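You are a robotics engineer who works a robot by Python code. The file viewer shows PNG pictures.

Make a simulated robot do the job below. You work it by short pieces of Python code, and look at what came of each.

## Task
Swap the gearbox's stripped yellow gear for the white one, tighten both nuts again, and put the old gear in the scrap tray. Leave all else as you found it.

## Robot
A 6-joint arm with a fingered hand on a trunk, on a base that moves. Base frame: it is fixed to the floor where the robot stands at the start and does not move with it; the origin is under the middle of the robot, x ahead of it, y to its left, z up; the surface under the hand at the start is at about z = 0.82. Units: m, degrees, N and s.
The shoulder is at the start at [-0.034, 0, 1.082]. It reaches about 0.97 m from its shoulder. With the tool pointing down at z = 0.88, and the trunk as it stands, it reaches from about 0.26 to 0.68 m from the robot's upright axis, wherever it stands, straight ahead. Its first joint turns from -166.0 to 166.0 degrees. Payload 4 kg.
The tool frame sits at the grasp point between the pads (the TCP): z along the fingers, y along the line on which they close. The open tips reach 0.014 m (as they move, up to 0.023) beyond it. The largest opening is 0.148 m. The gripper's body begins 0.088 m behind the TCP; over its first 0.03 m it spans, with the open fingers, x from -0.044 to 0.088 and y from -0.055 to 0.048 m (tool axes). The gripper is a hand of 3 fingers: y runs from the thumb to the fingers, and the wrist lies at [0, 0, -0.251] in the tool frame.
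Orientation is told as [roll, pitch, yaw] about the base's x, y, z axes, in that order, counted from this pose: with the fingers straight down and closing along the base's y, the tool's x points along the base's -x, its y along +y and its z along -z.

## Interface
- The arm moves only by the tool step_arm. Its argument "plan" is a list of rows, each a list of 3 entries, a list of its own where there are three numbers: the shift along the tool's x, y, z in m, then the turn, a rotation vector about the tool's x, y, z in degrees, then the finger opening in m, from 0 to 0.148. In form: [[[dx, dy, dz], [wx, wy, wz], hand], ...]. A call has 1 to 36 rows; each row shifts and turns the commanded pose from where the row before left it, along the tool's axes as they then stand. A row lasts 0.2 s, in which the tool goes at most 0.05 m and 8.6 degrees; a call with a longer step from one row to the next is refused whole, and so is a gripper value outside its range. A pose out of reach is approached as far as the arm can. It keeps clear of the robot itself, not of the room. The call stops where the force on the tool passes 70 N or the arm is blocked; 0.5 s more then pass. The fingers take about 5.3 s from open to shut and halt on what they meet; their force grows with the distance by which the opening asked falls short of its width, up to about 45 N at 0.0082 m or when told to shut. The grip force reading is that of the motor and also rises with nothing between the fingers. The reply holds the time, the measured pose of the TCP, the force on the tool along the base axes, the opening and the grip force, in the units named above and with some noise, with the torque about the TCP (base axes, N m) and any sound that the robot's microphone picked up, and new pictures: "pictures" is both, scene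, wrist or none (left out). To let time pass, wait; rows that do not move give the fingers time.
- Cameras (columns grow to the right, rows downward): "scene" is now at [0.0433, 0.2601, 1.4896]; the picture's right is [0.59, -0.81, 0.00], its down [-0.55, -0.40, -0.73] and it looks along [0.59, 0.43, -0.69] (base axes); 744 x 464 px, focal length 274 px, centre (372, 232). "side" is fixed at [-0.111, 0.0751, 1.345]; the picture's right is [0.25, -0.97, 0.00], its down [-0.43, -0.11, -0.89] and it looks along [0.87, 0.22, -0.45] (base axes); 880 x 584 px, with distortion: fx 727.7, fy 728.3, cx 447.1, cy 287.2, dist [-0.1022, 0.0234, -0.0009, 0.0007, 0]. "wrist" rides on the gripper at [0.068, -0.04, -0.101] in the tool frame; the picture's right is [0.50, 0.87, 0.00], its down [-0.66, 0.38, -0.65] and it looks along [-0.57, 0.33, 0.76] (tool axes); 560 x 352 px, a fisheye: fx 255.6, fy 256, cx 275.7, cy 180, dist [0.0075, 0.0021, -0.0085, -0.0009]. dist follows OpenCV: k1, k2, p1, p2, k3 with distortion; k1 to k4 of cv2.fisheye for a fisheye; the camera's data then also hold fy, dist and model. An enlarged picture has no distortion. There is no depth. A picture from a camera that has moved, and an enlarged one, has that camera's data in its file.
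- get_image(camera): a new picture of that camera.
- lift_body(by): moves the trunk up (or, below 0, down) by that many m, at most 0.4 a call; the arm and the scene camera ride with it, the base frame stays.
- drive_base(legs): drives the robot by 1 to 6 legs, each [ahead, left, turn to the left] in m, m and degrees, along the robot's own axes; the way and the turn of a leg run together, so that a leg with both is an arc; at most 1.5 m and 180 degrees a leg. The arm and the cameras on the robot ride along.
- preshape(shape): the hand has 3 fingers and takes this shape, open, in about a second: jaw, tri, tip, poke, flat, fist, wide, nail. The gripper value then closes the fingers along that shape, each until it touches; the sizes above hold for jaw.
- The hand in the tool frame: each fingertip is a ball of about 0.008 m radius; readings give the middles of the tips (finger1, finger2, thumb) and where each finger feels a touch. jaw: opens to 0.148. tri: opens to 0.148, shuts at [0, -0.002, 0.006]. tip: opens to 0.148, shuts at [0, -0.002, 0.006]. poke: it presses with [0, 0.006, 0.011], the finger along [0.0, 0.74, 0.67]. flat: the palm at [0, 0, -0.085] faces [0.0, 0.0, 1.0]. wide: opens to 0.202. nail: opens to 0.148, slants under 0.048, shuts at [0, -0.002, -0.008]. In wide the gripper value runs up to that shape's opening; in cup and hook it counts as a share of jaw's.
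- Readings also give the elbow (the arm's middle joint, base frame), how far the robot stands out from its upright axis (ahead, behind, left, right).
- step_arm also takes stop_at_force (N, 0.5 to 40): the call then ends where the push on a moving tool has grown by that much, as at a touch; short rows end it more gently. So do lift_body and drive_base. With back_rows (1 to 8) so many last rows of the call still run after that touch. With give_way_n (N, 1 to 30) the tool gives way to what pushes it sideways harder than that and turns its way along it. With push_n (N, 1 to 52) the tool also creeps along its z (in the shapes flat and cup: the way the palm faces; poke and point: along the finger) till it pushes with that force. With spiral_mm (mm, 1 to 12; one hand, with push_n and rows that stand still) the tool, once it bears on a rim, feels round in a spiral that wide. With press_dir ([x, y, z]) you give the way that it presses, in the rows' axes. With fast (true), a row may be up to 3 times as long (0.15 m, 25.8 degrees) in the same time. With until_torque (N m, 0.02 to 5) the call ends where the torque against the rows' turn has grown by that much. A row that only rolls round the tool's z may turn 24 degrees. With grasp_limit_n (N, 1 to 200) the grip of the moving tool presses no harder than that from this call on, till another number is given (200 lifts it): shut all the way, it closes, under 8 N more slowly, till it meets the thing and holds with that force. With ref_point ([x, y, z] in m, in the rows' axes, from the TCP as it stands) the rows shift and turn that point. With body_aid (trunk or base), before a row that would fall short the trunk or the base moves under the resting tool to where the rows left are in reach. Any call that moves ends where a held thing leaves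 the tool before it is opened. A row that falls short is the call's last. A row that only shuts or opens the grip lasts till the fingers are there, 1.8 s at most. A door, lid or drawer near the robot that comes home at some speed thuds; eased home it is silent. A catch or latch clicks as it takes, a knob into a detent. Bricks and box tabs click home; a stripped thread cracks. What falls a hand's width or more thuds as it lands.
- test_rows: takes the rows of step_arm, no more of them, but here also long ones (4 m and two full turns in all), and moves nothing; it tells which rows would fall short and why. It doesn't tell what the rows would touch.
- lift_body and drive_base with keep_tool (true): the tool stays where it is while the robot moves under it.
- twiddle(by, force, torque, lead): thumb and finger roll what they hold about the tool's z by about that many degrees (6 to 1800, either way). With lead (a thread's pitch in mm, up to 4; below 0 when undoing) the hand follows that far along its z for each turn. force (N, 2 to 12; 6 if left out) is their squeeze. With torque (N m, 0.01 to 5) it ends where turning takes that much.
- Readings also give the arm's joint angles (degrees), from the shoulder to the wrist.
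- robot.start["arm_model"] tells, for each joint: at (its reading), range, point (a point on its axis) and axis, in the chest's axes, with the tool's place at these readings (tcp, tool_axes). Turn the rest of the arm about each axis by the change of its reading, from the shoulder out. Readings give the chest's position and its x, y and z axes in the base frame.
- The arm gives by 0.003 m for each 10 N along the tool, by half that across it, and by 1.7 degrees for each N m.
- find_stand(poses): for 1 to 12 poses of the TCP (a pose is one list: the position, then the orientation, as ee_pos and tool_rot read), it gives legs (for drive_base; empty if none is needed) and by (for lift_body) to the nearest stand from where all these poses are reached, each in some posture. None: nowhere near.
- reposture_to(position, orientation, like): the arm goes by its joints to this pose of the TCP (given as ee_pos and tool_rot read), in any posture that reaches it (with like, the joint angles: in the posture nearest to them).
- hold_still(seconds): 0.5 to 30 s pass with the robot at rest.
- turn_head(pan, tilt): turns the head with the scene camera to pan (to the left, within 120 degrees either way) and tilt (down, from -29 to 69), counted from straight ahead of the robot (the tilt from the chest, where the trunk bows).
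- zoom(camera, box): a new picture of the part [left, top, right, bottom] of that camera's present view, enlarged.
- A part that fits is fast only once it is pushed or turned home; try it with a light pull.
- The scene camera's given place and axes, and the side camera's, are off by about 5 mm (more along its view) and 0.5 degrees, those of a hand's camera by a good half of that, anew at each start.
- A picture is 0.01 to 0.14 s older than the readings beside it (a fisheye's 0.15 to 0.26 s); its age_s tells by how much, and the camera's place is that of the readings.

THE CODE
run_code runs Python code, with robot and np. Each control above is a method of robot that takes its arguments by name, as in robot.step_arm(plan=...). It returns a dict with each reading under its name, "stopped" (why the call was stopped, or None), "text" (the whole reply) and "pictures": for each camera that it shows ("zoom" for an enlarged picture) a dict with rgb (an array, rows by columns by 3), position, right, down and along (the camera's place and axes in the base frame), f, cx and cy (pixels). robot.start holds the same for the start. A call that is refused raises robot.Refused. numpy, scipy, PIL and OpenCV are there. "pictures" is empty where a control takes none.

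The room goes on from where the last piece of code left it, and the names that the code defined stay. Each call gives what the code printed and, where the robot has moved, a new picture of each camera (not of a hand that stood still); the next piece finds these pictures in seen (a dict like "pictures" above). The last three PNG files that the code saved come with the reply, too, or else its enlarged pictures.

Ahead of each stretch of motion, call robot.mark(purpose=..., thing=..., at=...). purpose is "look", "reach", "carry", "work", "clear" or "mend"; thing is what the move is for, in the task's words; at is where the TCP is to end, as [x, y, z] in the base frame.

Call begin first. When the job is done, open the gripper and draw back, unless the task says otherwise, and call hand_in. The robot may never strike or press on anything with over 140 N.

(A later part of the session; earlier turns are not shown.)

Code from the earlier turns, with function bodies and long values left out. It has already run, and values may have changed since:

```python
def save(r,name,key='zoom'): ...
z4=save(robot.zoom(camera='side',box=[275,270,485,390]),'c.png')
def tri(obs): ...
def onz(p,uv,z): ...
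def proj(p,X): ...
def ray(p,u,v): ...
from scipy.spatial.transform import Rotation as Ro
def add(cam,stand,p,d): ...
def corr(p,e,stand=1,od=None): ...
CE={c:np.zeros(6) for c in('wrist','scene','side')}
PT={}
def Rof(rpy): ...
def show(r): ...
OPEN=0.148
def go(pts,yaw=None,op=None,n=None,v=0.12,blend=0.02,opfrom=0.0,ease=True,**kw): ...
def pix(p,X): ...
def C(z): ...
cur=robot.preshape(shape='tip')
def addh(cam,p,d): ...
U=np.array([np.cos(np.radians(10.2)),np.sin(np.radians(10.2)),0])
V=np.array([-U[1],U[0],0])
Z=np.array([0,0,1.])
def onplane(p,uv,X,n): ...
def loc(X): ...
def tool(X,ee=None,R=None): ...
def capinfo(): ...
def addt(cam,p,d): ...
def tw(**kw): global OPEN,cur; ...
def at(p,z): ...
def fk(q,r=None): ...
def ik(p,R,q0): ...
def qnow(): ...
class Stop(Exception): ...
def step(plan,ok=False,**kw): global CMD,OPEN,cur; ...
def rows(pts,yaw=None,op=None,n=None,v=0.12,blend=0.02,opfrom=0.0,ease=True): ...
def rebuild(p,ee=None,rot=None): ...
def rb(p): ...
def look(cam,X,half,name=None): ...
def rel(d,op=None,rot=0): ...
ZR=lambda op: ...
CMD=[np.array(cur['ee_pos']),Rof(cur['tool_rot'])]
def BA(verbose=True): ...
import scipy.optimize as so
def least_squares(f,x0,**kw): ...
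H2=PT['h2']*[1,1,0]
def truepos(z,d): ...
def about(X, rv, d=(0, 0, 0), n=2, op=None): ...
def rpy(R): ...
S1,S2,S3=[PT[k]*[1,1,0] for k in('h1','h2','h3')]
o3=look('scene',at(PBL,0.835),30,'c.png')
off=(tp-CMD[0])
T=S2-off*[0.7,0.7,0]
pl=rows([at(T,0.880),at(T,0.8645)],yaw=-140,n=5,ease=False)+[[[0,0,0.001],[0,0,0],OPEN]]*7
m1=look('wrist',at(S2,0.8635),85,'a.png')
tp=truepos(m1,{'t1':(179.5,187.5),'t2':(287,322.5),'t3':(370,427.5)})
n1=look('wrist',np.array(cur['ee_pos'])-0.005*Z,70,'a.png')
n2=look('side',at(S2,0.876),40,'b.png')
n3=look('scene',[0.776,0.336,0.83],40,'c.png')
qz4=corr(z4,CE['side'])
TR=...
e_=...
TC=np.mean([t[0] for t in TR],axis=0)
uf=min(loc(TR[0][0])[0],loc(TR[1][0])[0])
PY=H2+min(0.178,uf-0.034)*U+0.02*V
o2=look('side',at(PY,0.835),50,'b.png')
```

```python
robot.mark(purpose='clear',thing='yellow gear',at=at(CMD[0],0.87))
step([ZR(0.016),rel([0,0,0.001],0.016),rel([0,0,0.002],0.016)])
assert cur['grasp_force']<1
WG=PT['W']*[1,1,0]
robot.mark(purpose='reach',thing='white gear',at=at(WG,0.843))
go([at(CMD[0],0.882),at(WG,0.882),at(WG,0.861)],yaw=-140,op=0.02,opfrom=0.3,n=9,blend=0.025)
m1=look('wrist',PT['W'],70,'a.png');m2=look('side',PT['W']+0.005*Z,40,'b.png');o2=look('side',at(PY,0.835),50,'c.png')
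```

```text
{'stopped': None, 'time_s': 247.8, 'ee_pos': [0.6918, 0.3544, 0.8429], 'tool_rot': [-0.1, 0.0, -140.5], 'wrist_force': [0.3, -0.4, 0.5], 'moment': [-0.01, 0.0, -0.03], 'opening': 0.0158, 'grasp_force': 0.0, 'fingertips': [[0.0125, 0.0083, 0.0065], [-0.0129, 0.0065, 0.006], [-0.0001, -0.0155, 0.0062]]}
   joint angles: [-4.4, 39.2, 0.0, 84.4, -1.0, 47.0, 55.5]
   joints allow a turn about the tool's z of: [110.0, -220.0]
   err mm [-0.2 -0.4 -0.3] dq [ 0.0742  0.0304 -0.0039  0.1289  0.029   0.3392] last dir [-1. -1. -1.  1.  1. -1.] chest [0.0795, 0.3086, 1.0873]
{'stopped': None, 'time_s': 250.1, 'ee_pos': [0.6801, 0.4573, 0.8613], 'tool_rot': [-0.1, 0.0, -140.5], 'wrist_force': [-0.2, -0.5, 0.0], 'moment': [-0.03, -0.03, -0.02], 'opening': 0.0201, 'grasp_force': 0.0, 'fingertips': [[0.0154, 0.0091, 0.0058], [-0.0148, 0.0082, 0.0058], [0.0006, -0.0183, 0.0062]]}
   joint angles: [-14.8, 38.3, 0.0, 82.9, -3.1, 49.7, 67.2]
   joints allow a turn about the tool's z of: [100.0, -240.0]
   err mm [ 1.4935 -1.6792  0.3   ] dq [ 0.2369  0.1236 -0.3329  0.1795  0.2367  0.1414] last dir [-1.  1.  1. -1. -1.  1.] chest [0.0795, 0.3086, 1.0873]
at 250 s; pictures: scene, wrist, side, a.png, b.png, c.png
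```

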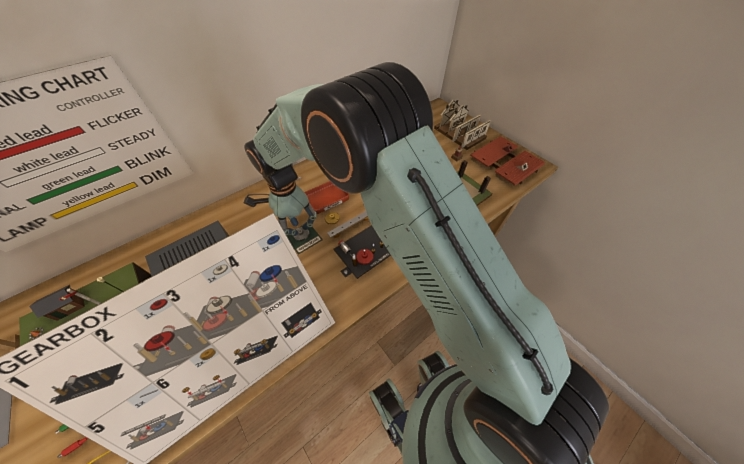

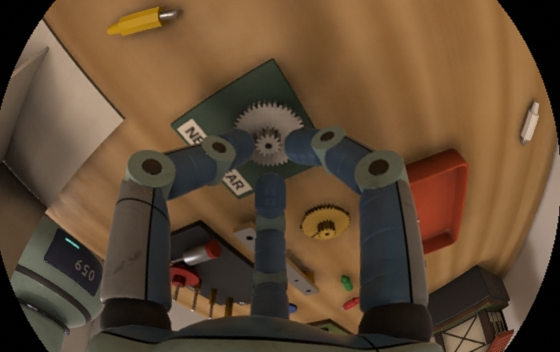

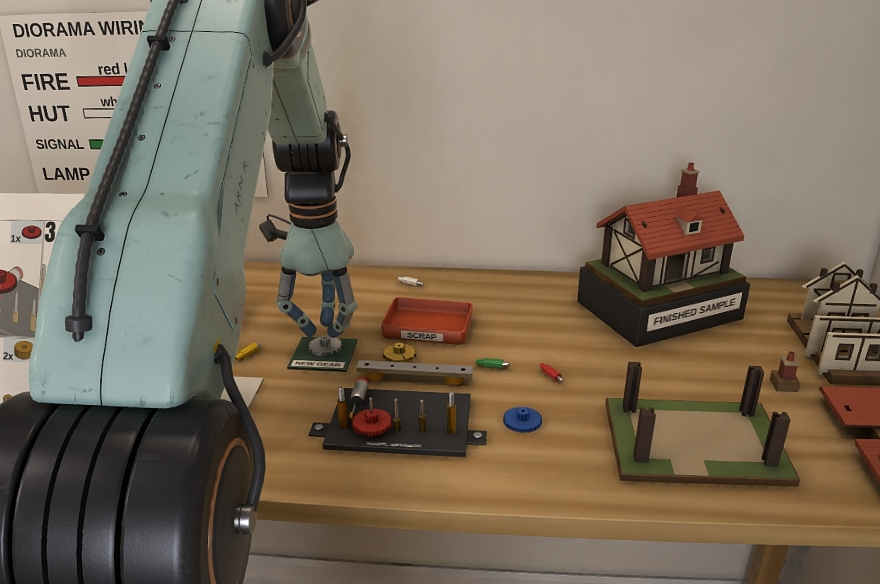

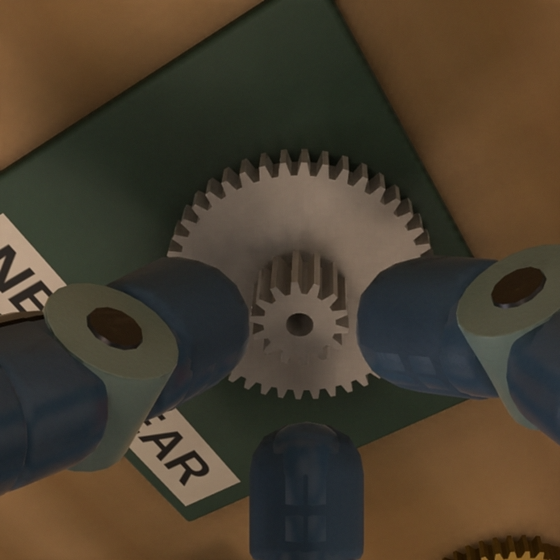

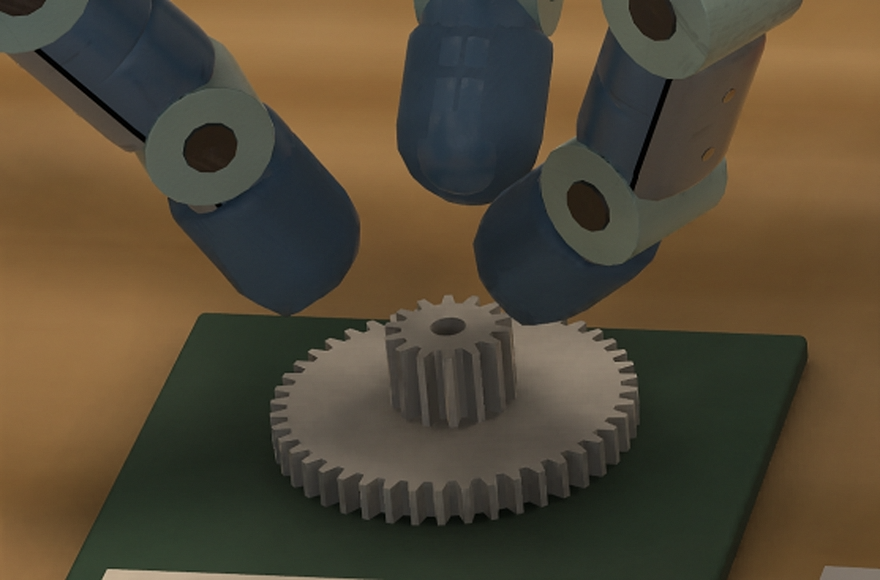

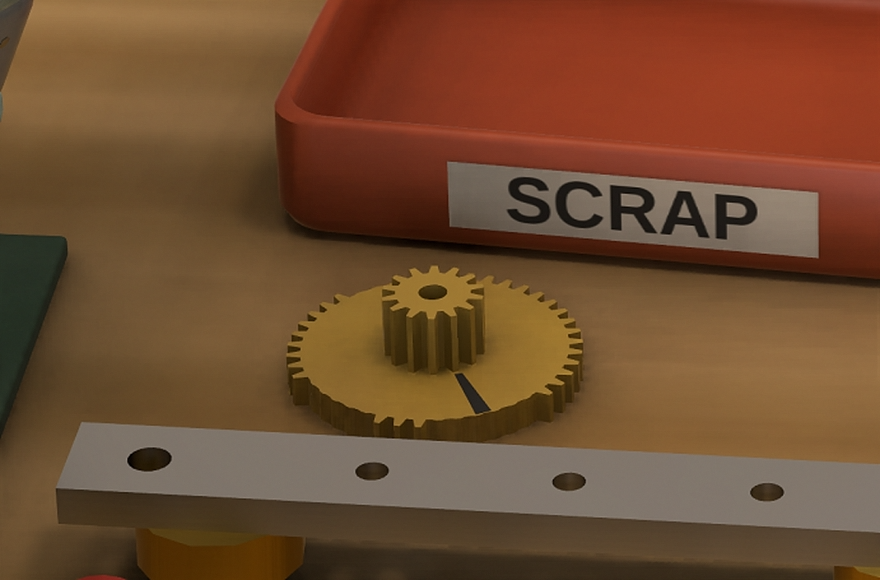

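```python
PT['Y']=onz(C(o2),(433,292),0.8348);print(PT['Y'])
X=onz(C(m1),(299.5,324.5),0.8388);d=(X-np.array(cur['ee_pos']))*[1,1,0];print(X,d)
T=CMD[0]+0.8*d
pl=rows([at(T,0.854),at(T,0.847)],yaw=-140,n=4,ease=False)+[[[0,0,0.001],[0,0,0],OPEN]]*8
step(pl,stop_at_force=1.5,ok=True)
CMD[1]=Rof([0,0,-140])
m1=look('wrist',PT['W'],70,'a.png');m2=look('side',PT['W'],40,'b.png')
```

```text
[0.6924 0.3562 0.8348]
[0.6787 0.4554 0.8388] [-0.0014 -0.0019 -0.    ]
{'stopped': "stopped in row 9: the force on the tool changed by as much as was asked; the commanded pose now lies on the row's line, as far along as the tool got", 'time_s': 252.4, 'ee_pos': [0.6777, 0.4559, 0.8443], 'tool_rot': [-0.1, 0.0, -140.5], 'wrist_force': [-0.4, -0.1, 0.9], 'moment': [-0.02, 0.07, 0.02], 'opening': 0.0209, 'grasp_force': 0.0, 'fingertips': [[0.0154, 0.0091, 0.0058], [-0.0148, 0.0082, 0.0058], [0.0006, -0.0183, 0.0062]]}
   touch: [-, -, [0.0001, -0.0187, 0.0159]]
   joint angles: [-14.7, 39.7, 0.0, 83.6, -3.2, 47.6, 67.2]
   joints allow a turn about the tool's z of: [100.0, -240.0]
   stopped in row 9: the force on the tool changed by as much as was asked; the commanded pose now lies on the row's line, as far along as the tool got
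at 252 s; pictures: scene, wrist, side, a.png, b.png
```

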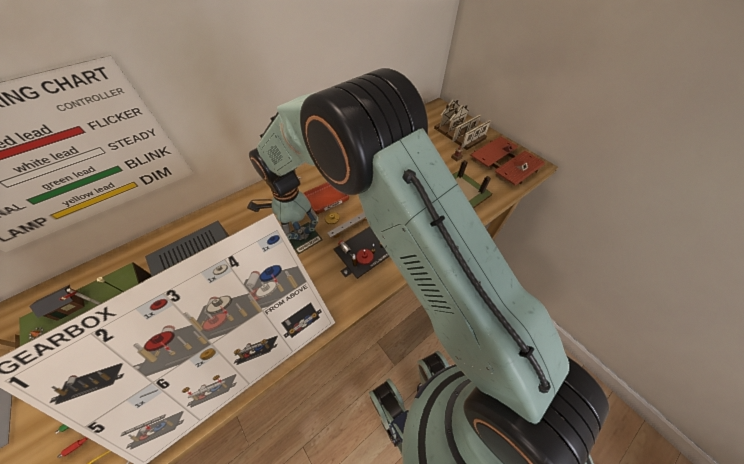

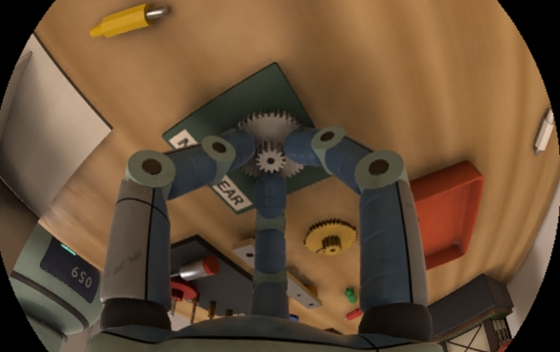

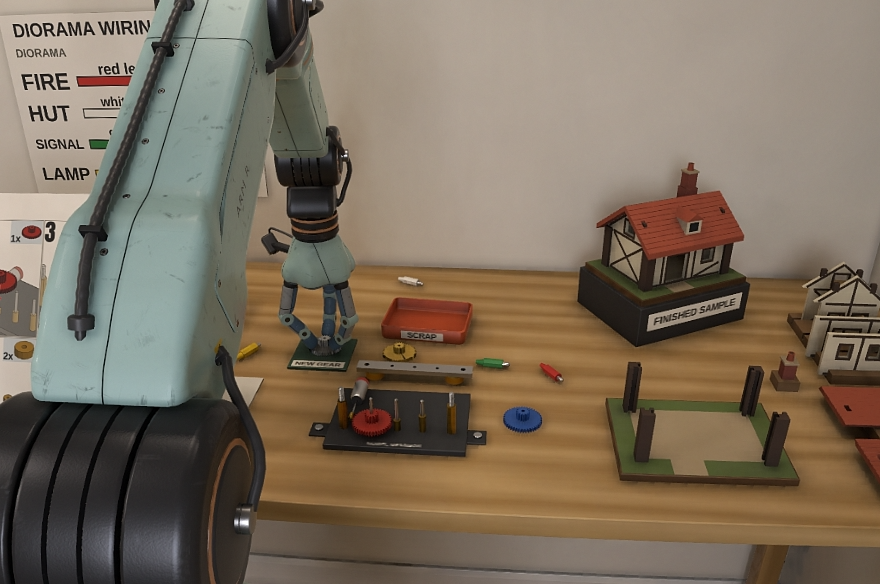

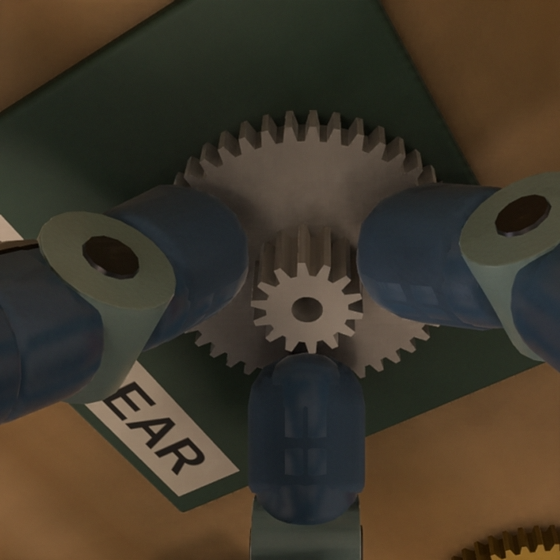

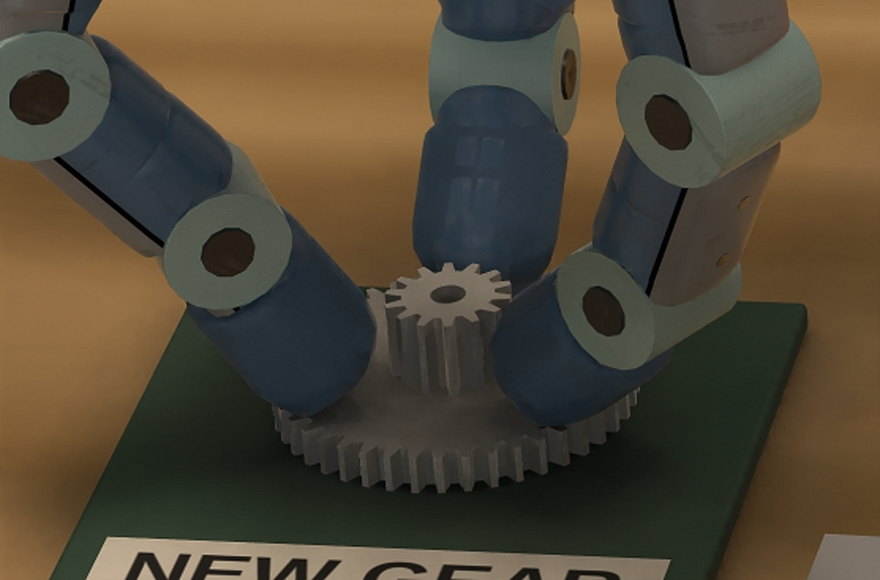

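```python
step([rel([0,0,-0.0002],0.0),ZR(0.0),ZR(0.0),ZR(0.0)],grasp_limit_n=8)
assert cur['grasp_force']>4 and cur['opening']>0.006
robot.mark(purpose='carry',thing='white gear',at=at(S2,0.861))
step([rel([0,0,0.002]),rel([0,0,0.004])])
assert cur['grasp_force']>4 and cur['opening']>0.006
go([at(CMD[0],0.925),at(S2,0.925),at(S2,0.8935)],n=16,blend=0.03)
n1=look('wrist',np.array(cur['ee_pos'])-0.005*Z,70,'a.png');n2=look('side',at(S2,0.876),40,'b.png');n3=look('scene',at(S2,0.876),25,'c.png')
```

```text
{'stopped': None, 'time_s': 254.2, 'ee_pos': [0.6782, 0.4555, 0.844], 'tool_rot': [-0.1, 0.0, -140.5], 'wrist_force': [0.1, 0.3, 0.9], 'moment': [0.02, -0.01, -0.01], 'opening': 0.0107, 'grasp_force': 8.0, 'fingertips': [[0.0111, 0.0065, 0.0048], [-0.01, 0.0061, 0.0056], [0.0, -0.0117, 0.0048]]}
   mean force: [0.1, -0.16, 0.48]
   touch: [[0.007, 0.0029, 0.0053], [-0.0045, 0.0029, 0.005], [0.0008, -0.0067, 0.0062]]
   joint angles: [-14.6, 39.8, 0.0, 83.6, -3.2, 47.6, 67.1]
   joints allow a turn about the tool's z of: [100.0, -240.0]
   err mm [ 0.5 -0.4 -0.1] dq [ 0.0904  0.0796 -0.1538  0.1477  0.1088  0.3082] last dir [0. 0. 0. 0. 0. 0.] chest [0.0795, 0.3086, 1.0873]
{'stopped': None, 'time_s': 254.9, 'ee_pos': [0.6779, 0.4562, 0.8489], 'tool_rot': [-0.1, 0.1, -140.5], 'wrist_force': [0.2, -0.6, -0.8], 'moment': [-0.01, 0.03, 0.01], 'opening': 0.0105, 'grasp_force': 8.4, 'fingertips': [[0.011, 0.0062, 0.0052], [-0.01, 0.0061, 0.0056], [0.0, -0.0117, 0.0048]]}
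   touch: [[0.0073, 0.0033, 0.0059], [-0.004, 0.0034, 0.0043], [0.0004, -0.0068, 0.0061]]
   joint angles: [-14.6, 39.2, 0.0, 83.6, -3.2, 48.1, 67.1]
   joints allow a turn about the tool's z of: [100.0, -240.0]
   err mm [ 0.2  0.3 -1.2] dq [ 0.0387  0.1184 -0.0057  0.1789 -0.1676  0.3466] last dir [-1. -1. -1.  1.  1. -1.] chest [0.0795, 0.3086, 1.0873]
{'stopped': None, 'time_s': 258.6, 'ee_pos': [0.5249, 0.3051, 0.8932], 'tool_rot': [-0.1, 0.0, -140.5], 'wrist_force': [-0.1, 0.1, -0.6], 'moment': [-0.02, 0.02, 0.01], 'opening': 0.0114, 'grasp_force': 7.9, 'fingertips': [[0.011, 0.0062, 0.0052], [-0.01, 0.006, 0.0036], [0.0, -0.0117, 0.0048]]}
   touch: [[0.0072, 0.003, 0.0061], [-0.0047, 0.0032, 0.0047], [-0.0003, -0.0063, 0.0054]]
   joint angles: [0.6, 15.0, 0.0, 121.3, 0.2, 34.3, 49.7]
   joints allow a turn about the tool's z of: [120.0, -220.0]
   err mm [-0.9329  0.9889 -0.3   ] dq [-0.0923 -0.033   0.1362  0.1088 -0.0387  0.5011] last dir [-1.  1.  1.  1. -1. -1.] chest [0.0795, 0.3086, 1.0873]
at 259 s; pictures: scene, wrist, side, a.png, b.png, c.png
```

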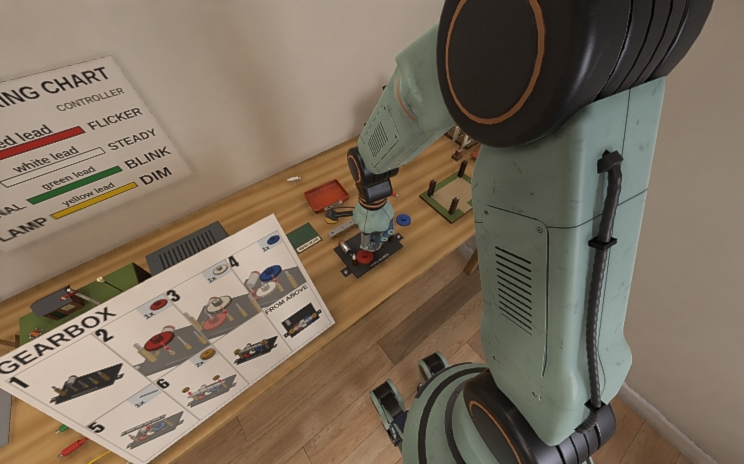

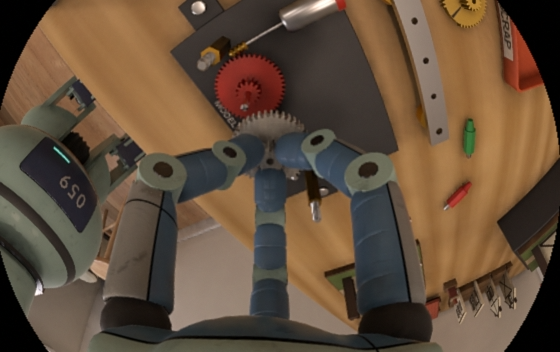

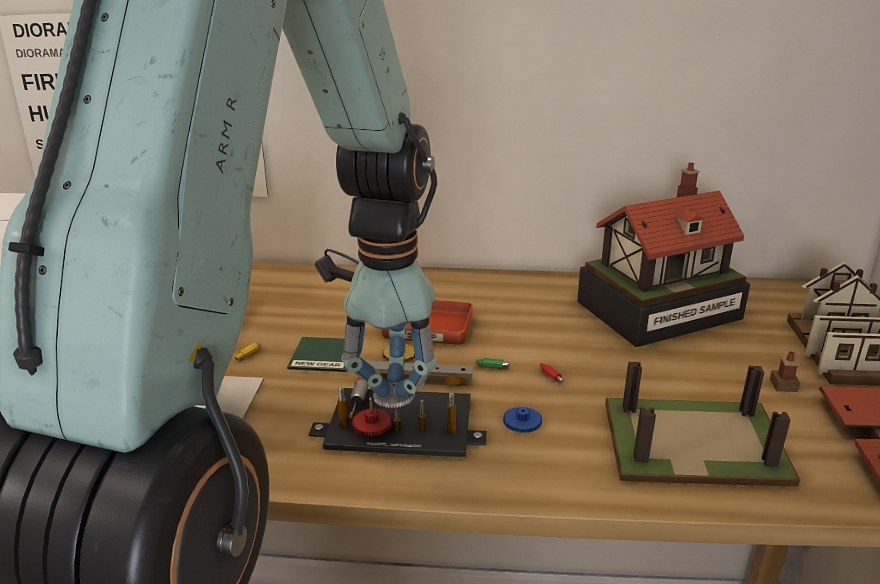

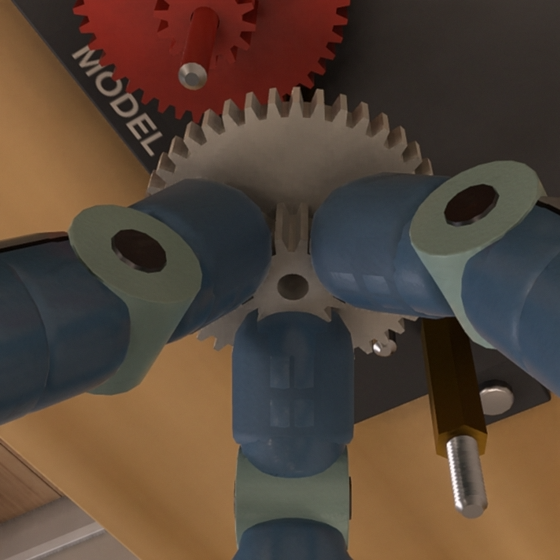

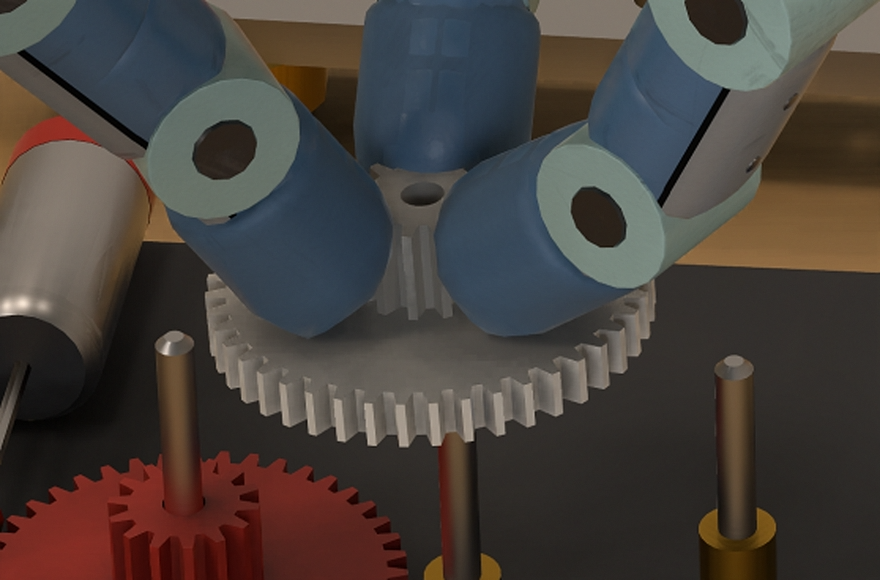

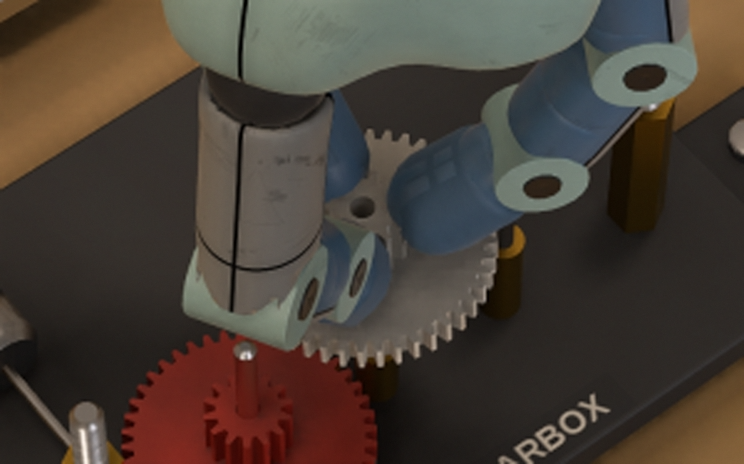

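```python
def L(z,d):
    # camera corrected by nearby landmarks (shift only)
    q=C(z)
    def f(e):
        w=dict(q);w['position']=q['position']+e
        return np.concatenate([e/.002]+[(proj(w,PT[n])-uv)*((PT[n]-w['position'])@w['along'])/w['f']/.0002 for n,uv in d.items()])
    s=so.least_squares(f,np.zeros(3),x_scale=.001);q['position']=q['position']+s.x;print(z['cam'],'shift',s.x*1000,'res',np.abs(s.fun[3:]).max()*.2);return q
def gearfit(holes,rims):
    X0=tri(holes)[0]
    def f(x):
        X=x[:3];n=np.array([x[3],x[4],1]);n/=np.linalg.norm(n);o=[]
        for q,uv in holes: o+=list((proj(q,X)-uv)*((X-q['position'])@q['along'])/q['f']/.0001)
        for q,h,pts in rims:
            dq=np.zeros(2)
            for q2,uv in holes:
                if q2 is q: dq=proj(q,X)-uv
            c=X-h*n
            o+=[(np.linalg.norm(onplane(q,np.array(uv)+dq,c,n)-c)-x[5])/.0003 for uv in pts]
        return np.array(o+[(x[5]-0.023)/0.0001])
    s=so.least_squares(f,np.r_[X0,0,0,0.023],x_scale=[.001]*3+[.01]*2+[.001]);x=s.x;n=np.array([x[3],x[4],1]);n/=np.linalg.norm(n)
    print('top',x[:3],'lean deg',np.degrees(x[3:5]),'r',x[5],'bottom',x[:3]-0.015*n,'rms',np.sqrt(np.mean(s.fun**2)),tri(holes)[1]);return x[:3]-0.015*n,n
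qw=L(n1,{'t1':(191.5,77),'t3':(383,347),'sR':(471.5,511)});qs=L(n2,{'t1':(174.5,337),'t3':(734.5,360.5)});qc=L(n3,{'t1':(245,349),'sL':(86,412)})
Gb,Gn=gearfit([(qw,(292.5,286.5)),(qs,(422,193.5)),(qc,(362.5,207))],
 [(qs,0.015,[(405,446),(437,445),(467,442),(375,445),(345,441),(316,434),(290,425),(266,414),(246,401),(229,386),(497,436),(527,428),(552,419),(578,406),(602,393),(622,377),(636,360)]),
  (qw,0.015,[(297,87),(273,88),(319,89),(343,95),(366,103),(386,114),(404,128),(420,144),(250,93),(228,100),(208,110),(190,123),(174,139),(161,157)]),
  (qc,0.015,[(379,366),(360,366),(342,363),(325,361),(398,364),(416,360),(433,352),(449,343),(463,330),(475,316),(485,299),(492,282)]),(qc,0.010,[(388,130),(404,132),(372,130)])])
print(PT['t2']-Gb)
```

```text
wrist shift [ 0.2287  1.2932 -1.8344] res 0.32691489247847233
side shift [ 0.1265  0.1231 -0.2674] res 0.045314327130197514
scene shift [-0.3368  0.1034  0.3399] res 0.24874089514885261
top [0.5259 0.3067 0.8877] lean deg [0.4352 2.0526] r 0.0229820540736109 bottom [0.5258 0.3062 0.8727] rms 0.758529193393111 [0.1, 0.2, 0.1]
[-0.0001 -0.0021 -0.0036]
at 259 s; pictures: none, as the robot has not moved
```

```python
d=(PT['t2']-Gb);d[2]+=0.0012
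step(about(Gb+(CMD[0]-np.array(cur['ee_pos'])),np.degrees(np.cross(Gn,Z)),d,n=2),stop_at_force=2)
n1=look('wrist',np.array(cur['ee_pos'])-0.005*Z,70,'a.png');n2=look('side',at(S2,0.876),40,'b.png');n3=look('scene',at(S2,0.876),25,'c.png')
```

```text
{'stopped': None, 'time_s': 259.5, 'ee_pos': [0.525, 0.3032, 0.8907], 'tool_rot': [-1.5, 1.7, -140.4], 'wrist_force': [-0.7, 0.1, 0.4], 'moment': [0.03, -0.02, -0.05], 'opening': 0.0113, 'grasp_force': 7.9, 'fingertips': [[0.011, 0.0062, 0.0052], [-0.0098, 0.0056, 0.0052], [0.0, -0.0117, 0.0048]]}
   touch: [[0.0058, 0.0031, 0.0058], [-0.0053, 0.005, 0.005], [-0.0015, -0.0069, 0.0057]]
   joint angles: [2.4, 15.3, 0.0, 121.4, 4.8, 33.7, 44.2]
   joints allow a turn about the tool's z of: [130.0, -210.0]
   err mm [-0.5945  1.8854 -0.3165] dq [-0.1515  0.0125  0.063   0.2856  0.0174  0.288 ] last dir [ 1.  1.  1.  1. -1. -1.] chest [0.0797, 0.3087, 1.0873]
at 259 s; pictures: scene, wrist, side, a.png, b.png, c.png
```

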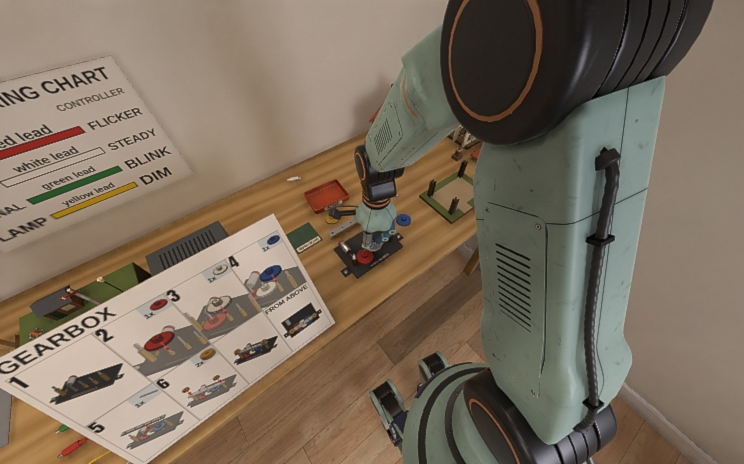

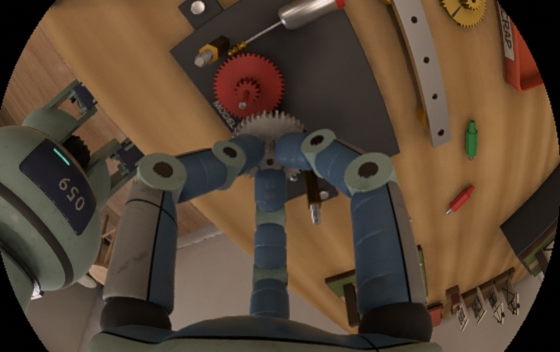

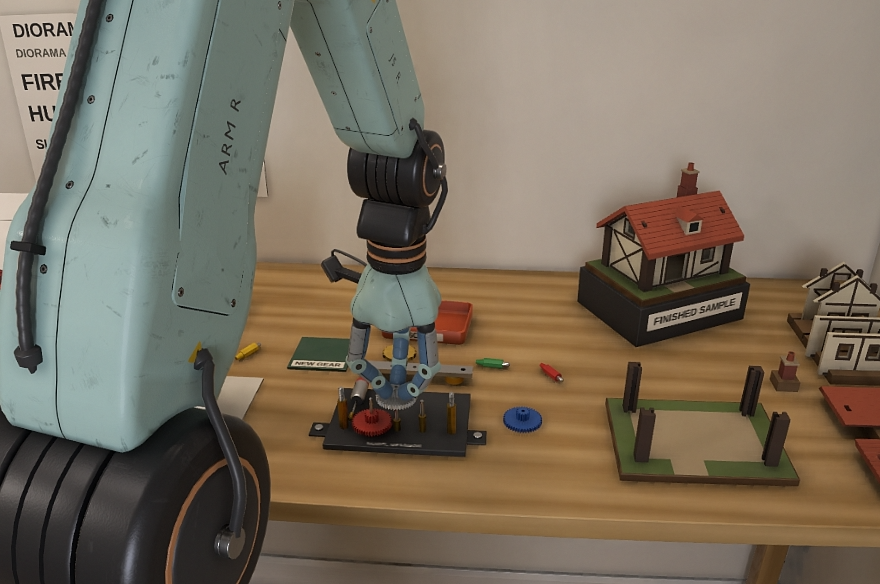

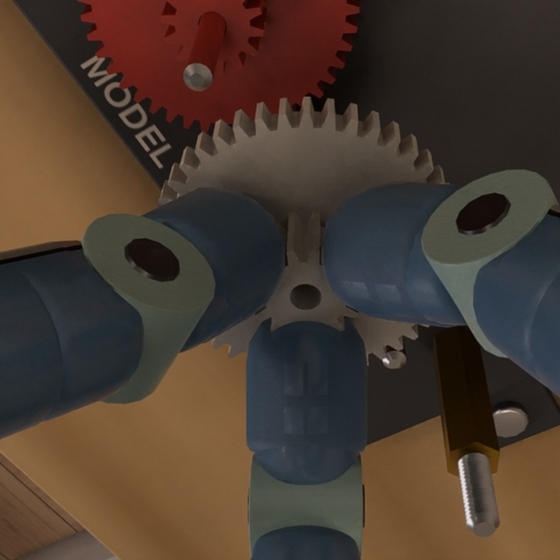

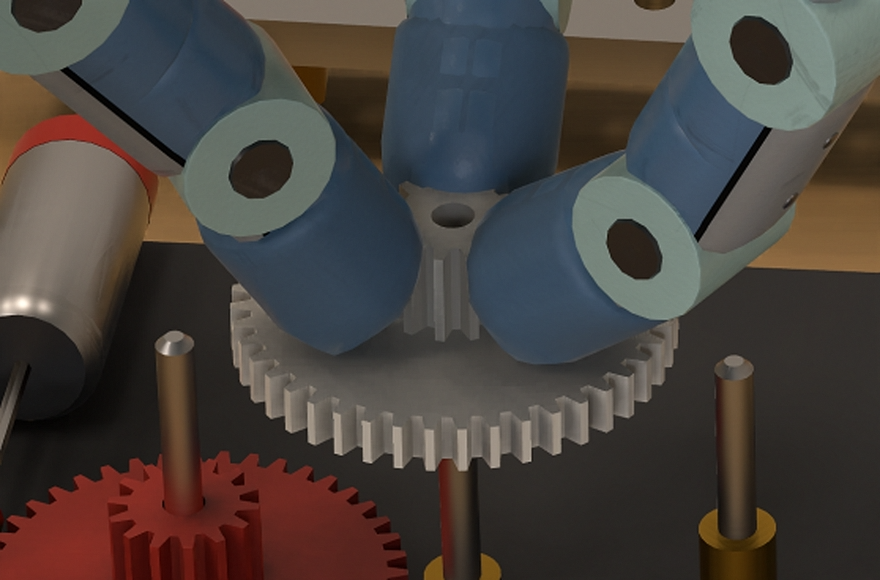

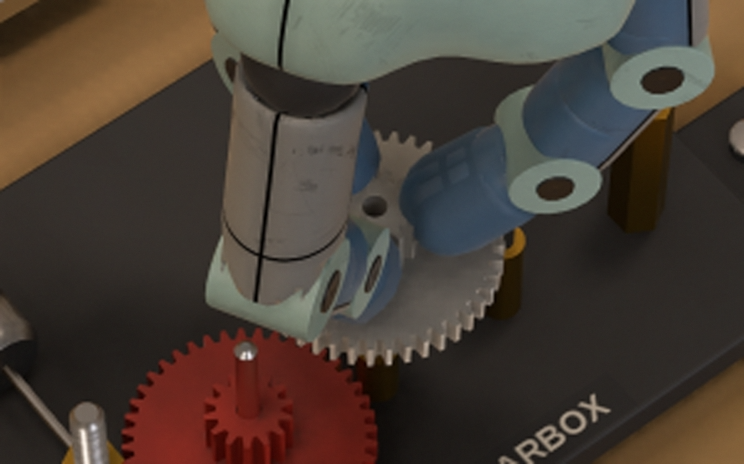

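```python
qw=L(n1,{'t1':(197,78),'t3':(394,359),'sR':(485,529)});qs=L(n2,{'t1':(174.5,337),'t3':(734.5,360.5)});qc=L(n3,{'t1':(245,349),'sL':(86,412)})
X,e_=tri([(qw,(305.5,296.5)),(qs,(452.5,215)),(qc,(374.5,206))]);d=(PT['t2']-X)*[1,1,0];print(X,e_,d)
assert np.linalg.norm(d)<0.001
RG=CMD[1].copy()
step([rel(d+[0,0,-0.0006])]+[rel([0,0,-0.001])]*3+[rel([0,0,-0.002])]*8,stop_at_force=3,ok=True);CMD[1]=RG
n1=look('wrist',np.array(cur['ee_pos'])-0.005*Z+0.012*V,60,'a.png');n2=look('side',at(S2+0.008*V,0.856),40,'b.png')
```

```text
wrist shift [-0.1222  0.571  -1.3781] res 0.45086271857685833
side shift [ 0.1265  0.1231 -0.2674] res 0.045314327130197514
scene shift [-0.4305  0.0083  0.3148] res 0.24926586714916082
[0.526  0.3039 0.8857] [0.3, 0.3, 0.5] [-0.0003  0.0002 -0.    ]
{'stopped': None, 'time_s': 262.3, 'ee_pos': [0.5256, 0.3024, 0.8717], 'tool_rot': [-1.5, 1.7, -140.4], 'wrist_force': [0.0, -0.2, 0.4], 'moment': [0.0, 0.0, -0.01], 'opening': 0.0108, 'grasp_force': 8.0, 'fingertips': [[0.011, 0.0062, 0.0052], [-0.0098, 0.0056, 0.0052], [0.0, -0.0117, 0.0048]]}
   touch: [[0.0052, 0.0025, 0.0056], [-0.0057, 0.0033, 0.0051], [-0.0011, -0.0054, 0.0068]]
   joint angles: [2.4, 17.6, 0.0, 122.1, 5.1, 30.7, 43.8]
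   joints allow a turn about the tool's z of: [130.0, -210.0]
   err mm [0.2814 0.9059 0.2835] dq [-0.0153  0.0293 -0.1272  0.3272  0.1993  0.1184] last dir [-1.  1.  1.  1. -1. -1.] chest [0.0795, 0.3086, 1.0873]
at 262 s; pictures: scene, wrist, side, a.png, b.png
```

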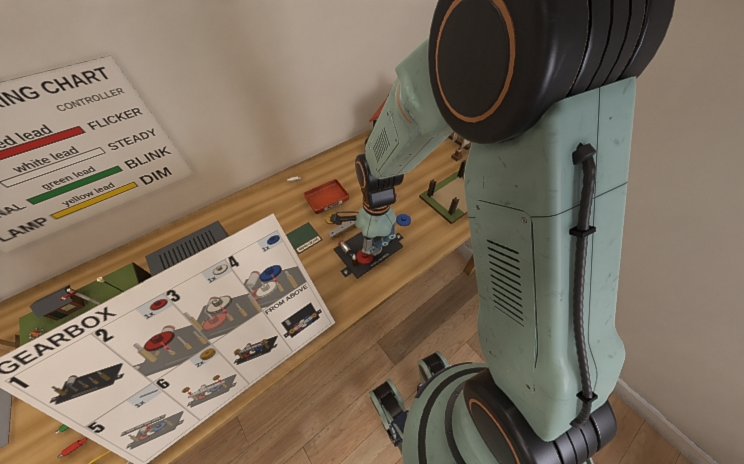

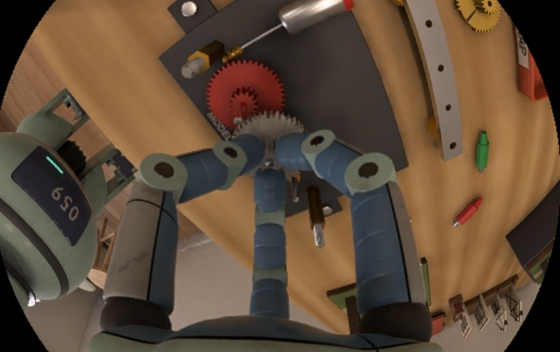

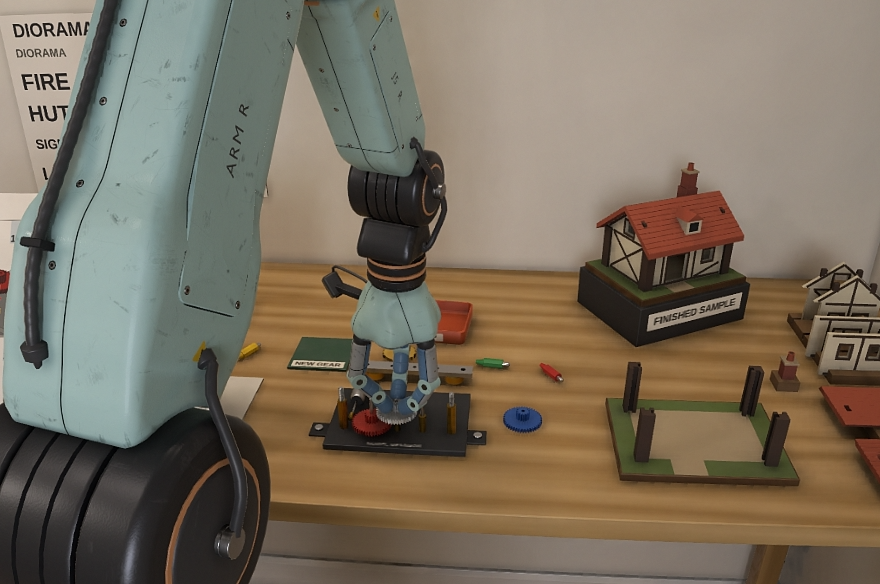

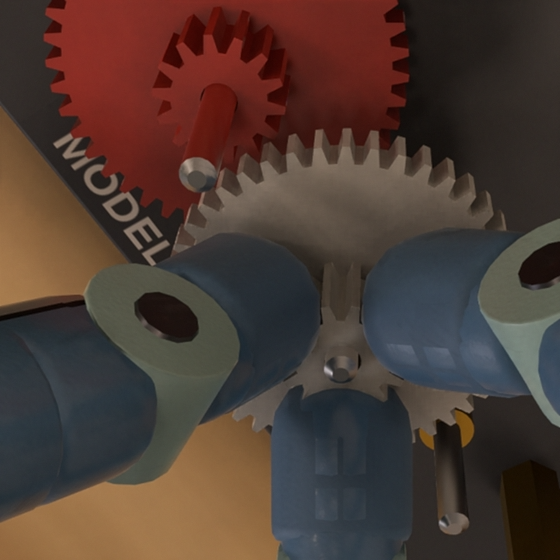

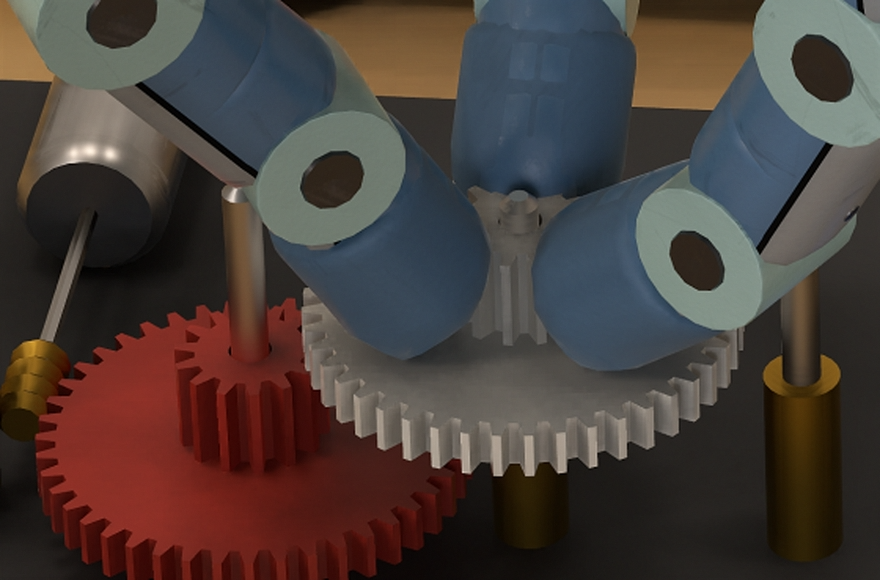

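```python
def phase(q,pts,z,c,ref,N):
    a=[];r=[]
    for uv in pts:
        d=onz(q,uv,z)-np.array(at(c,z));a.append(np.arctan2(np.cross(ref,d)[2],ref@d));r.append(np.linalg.norm(d))
    m=np.mean(np.exp(1j*N*np.array(a)));print('r',np.round(r,4),'phase',round(np.angle(m)/2/np.pi,2),'coh',round(abs(m),2));return np.angle(m)/2/np.pi
qs=L(n2,{'t1':(240,187),'t2':(518.5,195)});qw=L(n1,{'t1':(196.5,178),'t2':(339.5,371),'t3':(454,525)})
pr1=phase(qs,[(232,393),(258,395),(281,391),(210,387),(193,378),(180,367)],0.8485,S1,-V,14)
pr2=phase(qw,[(157,88),(283,75),(284,106),(275,134),(160,120),(175,144)],0.8485,S1,-V,14)
pw1=phase(qs,[(498,475),(531,475),(562,472),(466,474),(436,467),(593,466),(622,458)],0.8511,S2,V,44)
pw2=phase(qw,[(321,129),(347,128),(374,130),(399,136),(294,134),(269,141),(425,146)],0.8511,S2,V,44)
need=((0.5-(pr1+pr2)/2-(pw1+pw2)/2+0.5)%1-0.5)*360/44;print('turn by',need)
```

```text
side shift [ 0.1038  0.0096 -0.091 ] res 0.1508971404442716
wrist shift [-0.3485  1.8388 -1.0257] res 0.14924922605714924
r [0.0081 0.0085 0.0086 0.0078 0.0077 0.0078] phase 0.0 coh 0.09
r [0.0075 0.0082 0.0076 0.0077 0.008  0.0083] phase 0.04 coh 0.9
r [0.0233 0.0233 0.0234 0.0235 0.0232 0.0233 0.0234] phase 0.15 coh 0.96
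r [0.0226 0.0226 0.0227 0.0227 0.0226 0.0227 0.0227] phase 0.14 coh 0.99
turn by 2.7250082559693727
at 262 s; pictures: none, as the robot has not moved
```

```python
def seq(parts):
    # chain (X,rv,d,n) stretches into one plan
    global CMD
    keep=[CMD[0].copy(),CMD[1].copy()];out=[]
    for rv,d,n in parts:
        pl=about(CMD[0],rv,d,n);out+=pl;p,R=CMD
        for dd,w,o in pl: p=p+R@np.array(dd);R=R@Ro.from_rotvec(np.radians(w)).as_matrix()
        CMD=[p,R]
    Rend=CMD[1];CMD=keep;return out,Rend
pl,RG=seq([(2.6*Z,-0.0012*Z,1),(0*Z,-0.012*Z,10)])
step(pl,stop_at_force=3,ok=True);CMD[1]=RG
n1=look('wrist',np.array(cur['ee_pos'])-0.005*Z+0.012*V,60,'a.png');n2=look('side',at(S2+0.008*V,0.856),40,'b.png')
```

```text
{'stopped': "stopped in row 10: the force on the tool changed by as much as was asked; the commanded pose now lies on the row's line, as far along as the tool got", 'time_s': 264.9, 'ee_pos': [0.5237, 0.3033, 0.8605], 'tool_rot': [-1.5, 1.6, -137.7], 'wrist_force': [-0.8, -0.9, -0.1], 'moment': [0.01, 0.0, 0.0], 'opening': 0.0108, 'grasp_force': 7.7, 'fingertips': [[0.011, 0.0062, 0.0052], [-0.0098, 0.0056, 0.0052], [0.0, -0.0117, 0.0048]]}
   touch: [[0.0061, 0.003, 0.0049], [-0.0054, 0.0047, 0.0058], [-0.0014, -0.0067, 0.006]]
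   joint angles: [2.3, 18.9, 0.0, 122.1, 5.3, 29.4, 40.9]
   joints allow a turn about the tool's z of: [130.0, -210.0]
   stopped in row 10: the force on the tool changed by as much as was asked; the commanded pose now lies on the row's line, as far along as the tool got
at 265 s; pictures: scene, wrist, side, a.png, b.png
```

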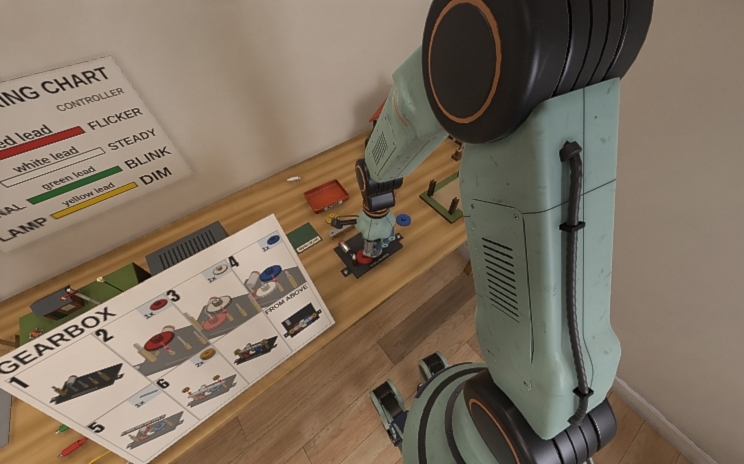

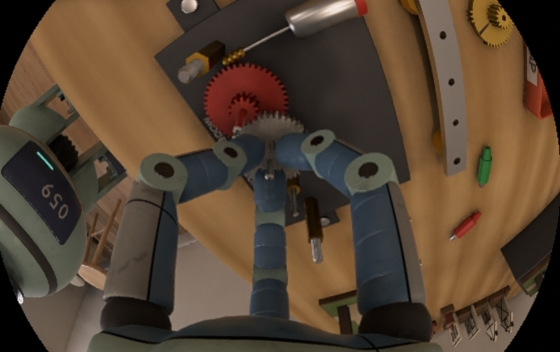

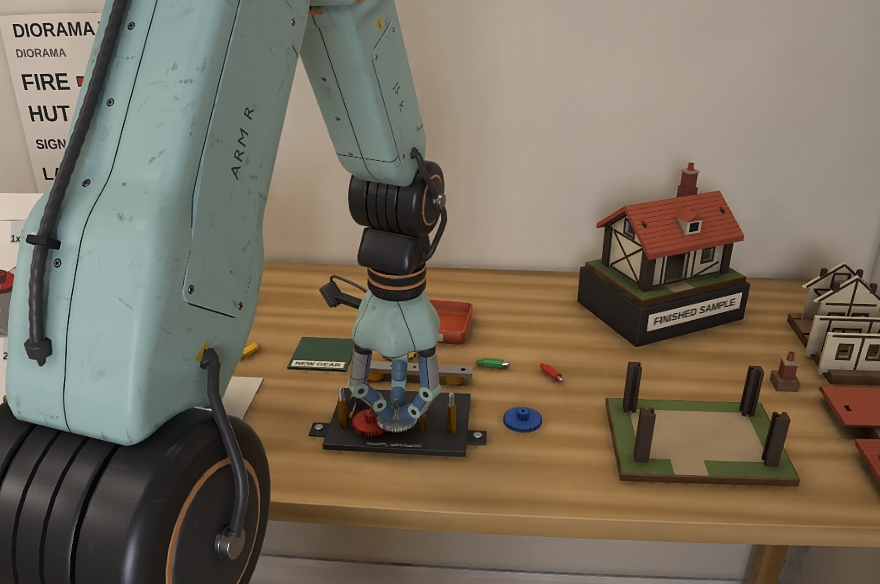

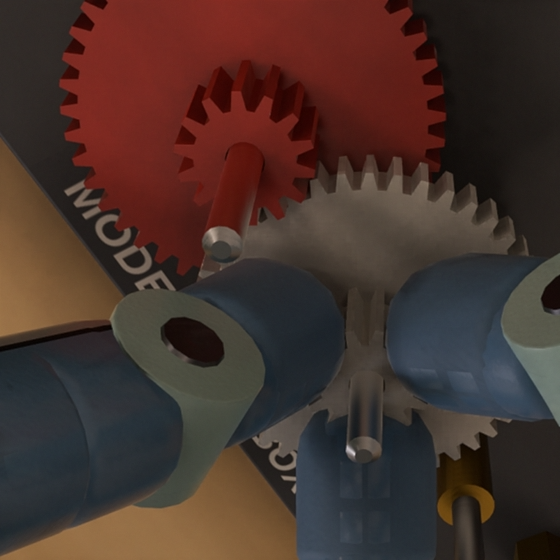

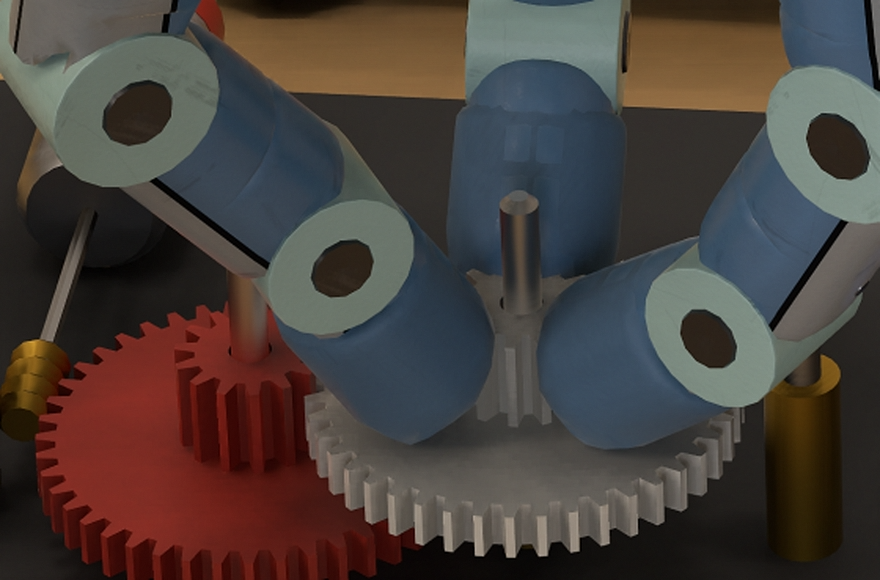

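```python
robot.mark(purpose='clear',thing='white gear',at=at(CMD[0],0.9))
step([ZR(0.019),rel([0,0,0.001],0.019),rel([0,0,0.003],0.019)])
assert cur['grasp_force']<1
BG=np.array([0.5872,0.169,0])
robot.mark(purpose='reach',thing='blue gear',at=at(BG,0.84))
go([at(CMD[0],0.925),at(BG,0.92),at(BG,0.857)],yaw=-140,n=14,blend=0.03)
m1=look('wrist',PT['B'],70,'a.png');m2=look('side',at(S2,0.852),40,'b.png');m3=look('scene',at(S2,0.852),25,'c.png')
```

```text
{'stopped': None, 'time_s': 266.5, 'ee_pos': [0.5263, 0.3026, 0.8643], 'tool_rot': [-1.4, 1.8, -137.7], 'wrist_force': [-0.1, 1.0, -0.2], 'moment': [-0.01, -0.01, 0.02], 'opening': 0.018, 'grasp_force': 0.0, 'fingertips': [[0.0142, 0.0082, 0.0053], [-0.0134, 0.0083, 0.006], [-0.0003, -0.0167, 0.0065]]}
   joint angles: [2.3, 18.4, 0.0, 122.1, 5.3, 29.9, 41.0]
   joints allow a turn about the tool's z of: [130.0, -210.0]
   err mm [ 2.6 -0.7 -0.2] dq [ 0.1967  0.2657 -0.4691  0.4005  0.1872 -0.2546] last dir [ 1. -1. -1. -1.  1.  1.] chest [0.0795, 0.3087, 1.0873]
{'stopped': None, 'time_s': 269.6, 'ee_pos': [0.5891, 0.1681, 0.857], 'tool_rot': [-0.2, -0.1, -140.3], 'wrist_force': [-0.2, -0.6, -1.0], 'moment': [0.02, 0.02, 0.01], 'opening': 0.02, 'grasp_force': 0.1, 'fingertips': [[0.0146, 0.0099, 0.0045], [-0.0146, 0.0084, 0.0053], [-0.0002, -0.0188, 0.0062]]}
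   joint angles: [16.8, 28.3, 0.0, 104.5, 4.4, 38.5, 30.4]
   joints allow a turn about the tool's z of: [140.0, -200.0]
   err mm [ 1.9 -0.9  0. ] dq [ 0.0524  0.3262 -0.667   0.003   0.566   0.2624] last dir [-1.  1.  1. -1. -1.  1.] chest [0.0796, 0.3086, 1.0873]
at 270 s; pictures: scene, wrist, side, a.png, b.png, c.png
```

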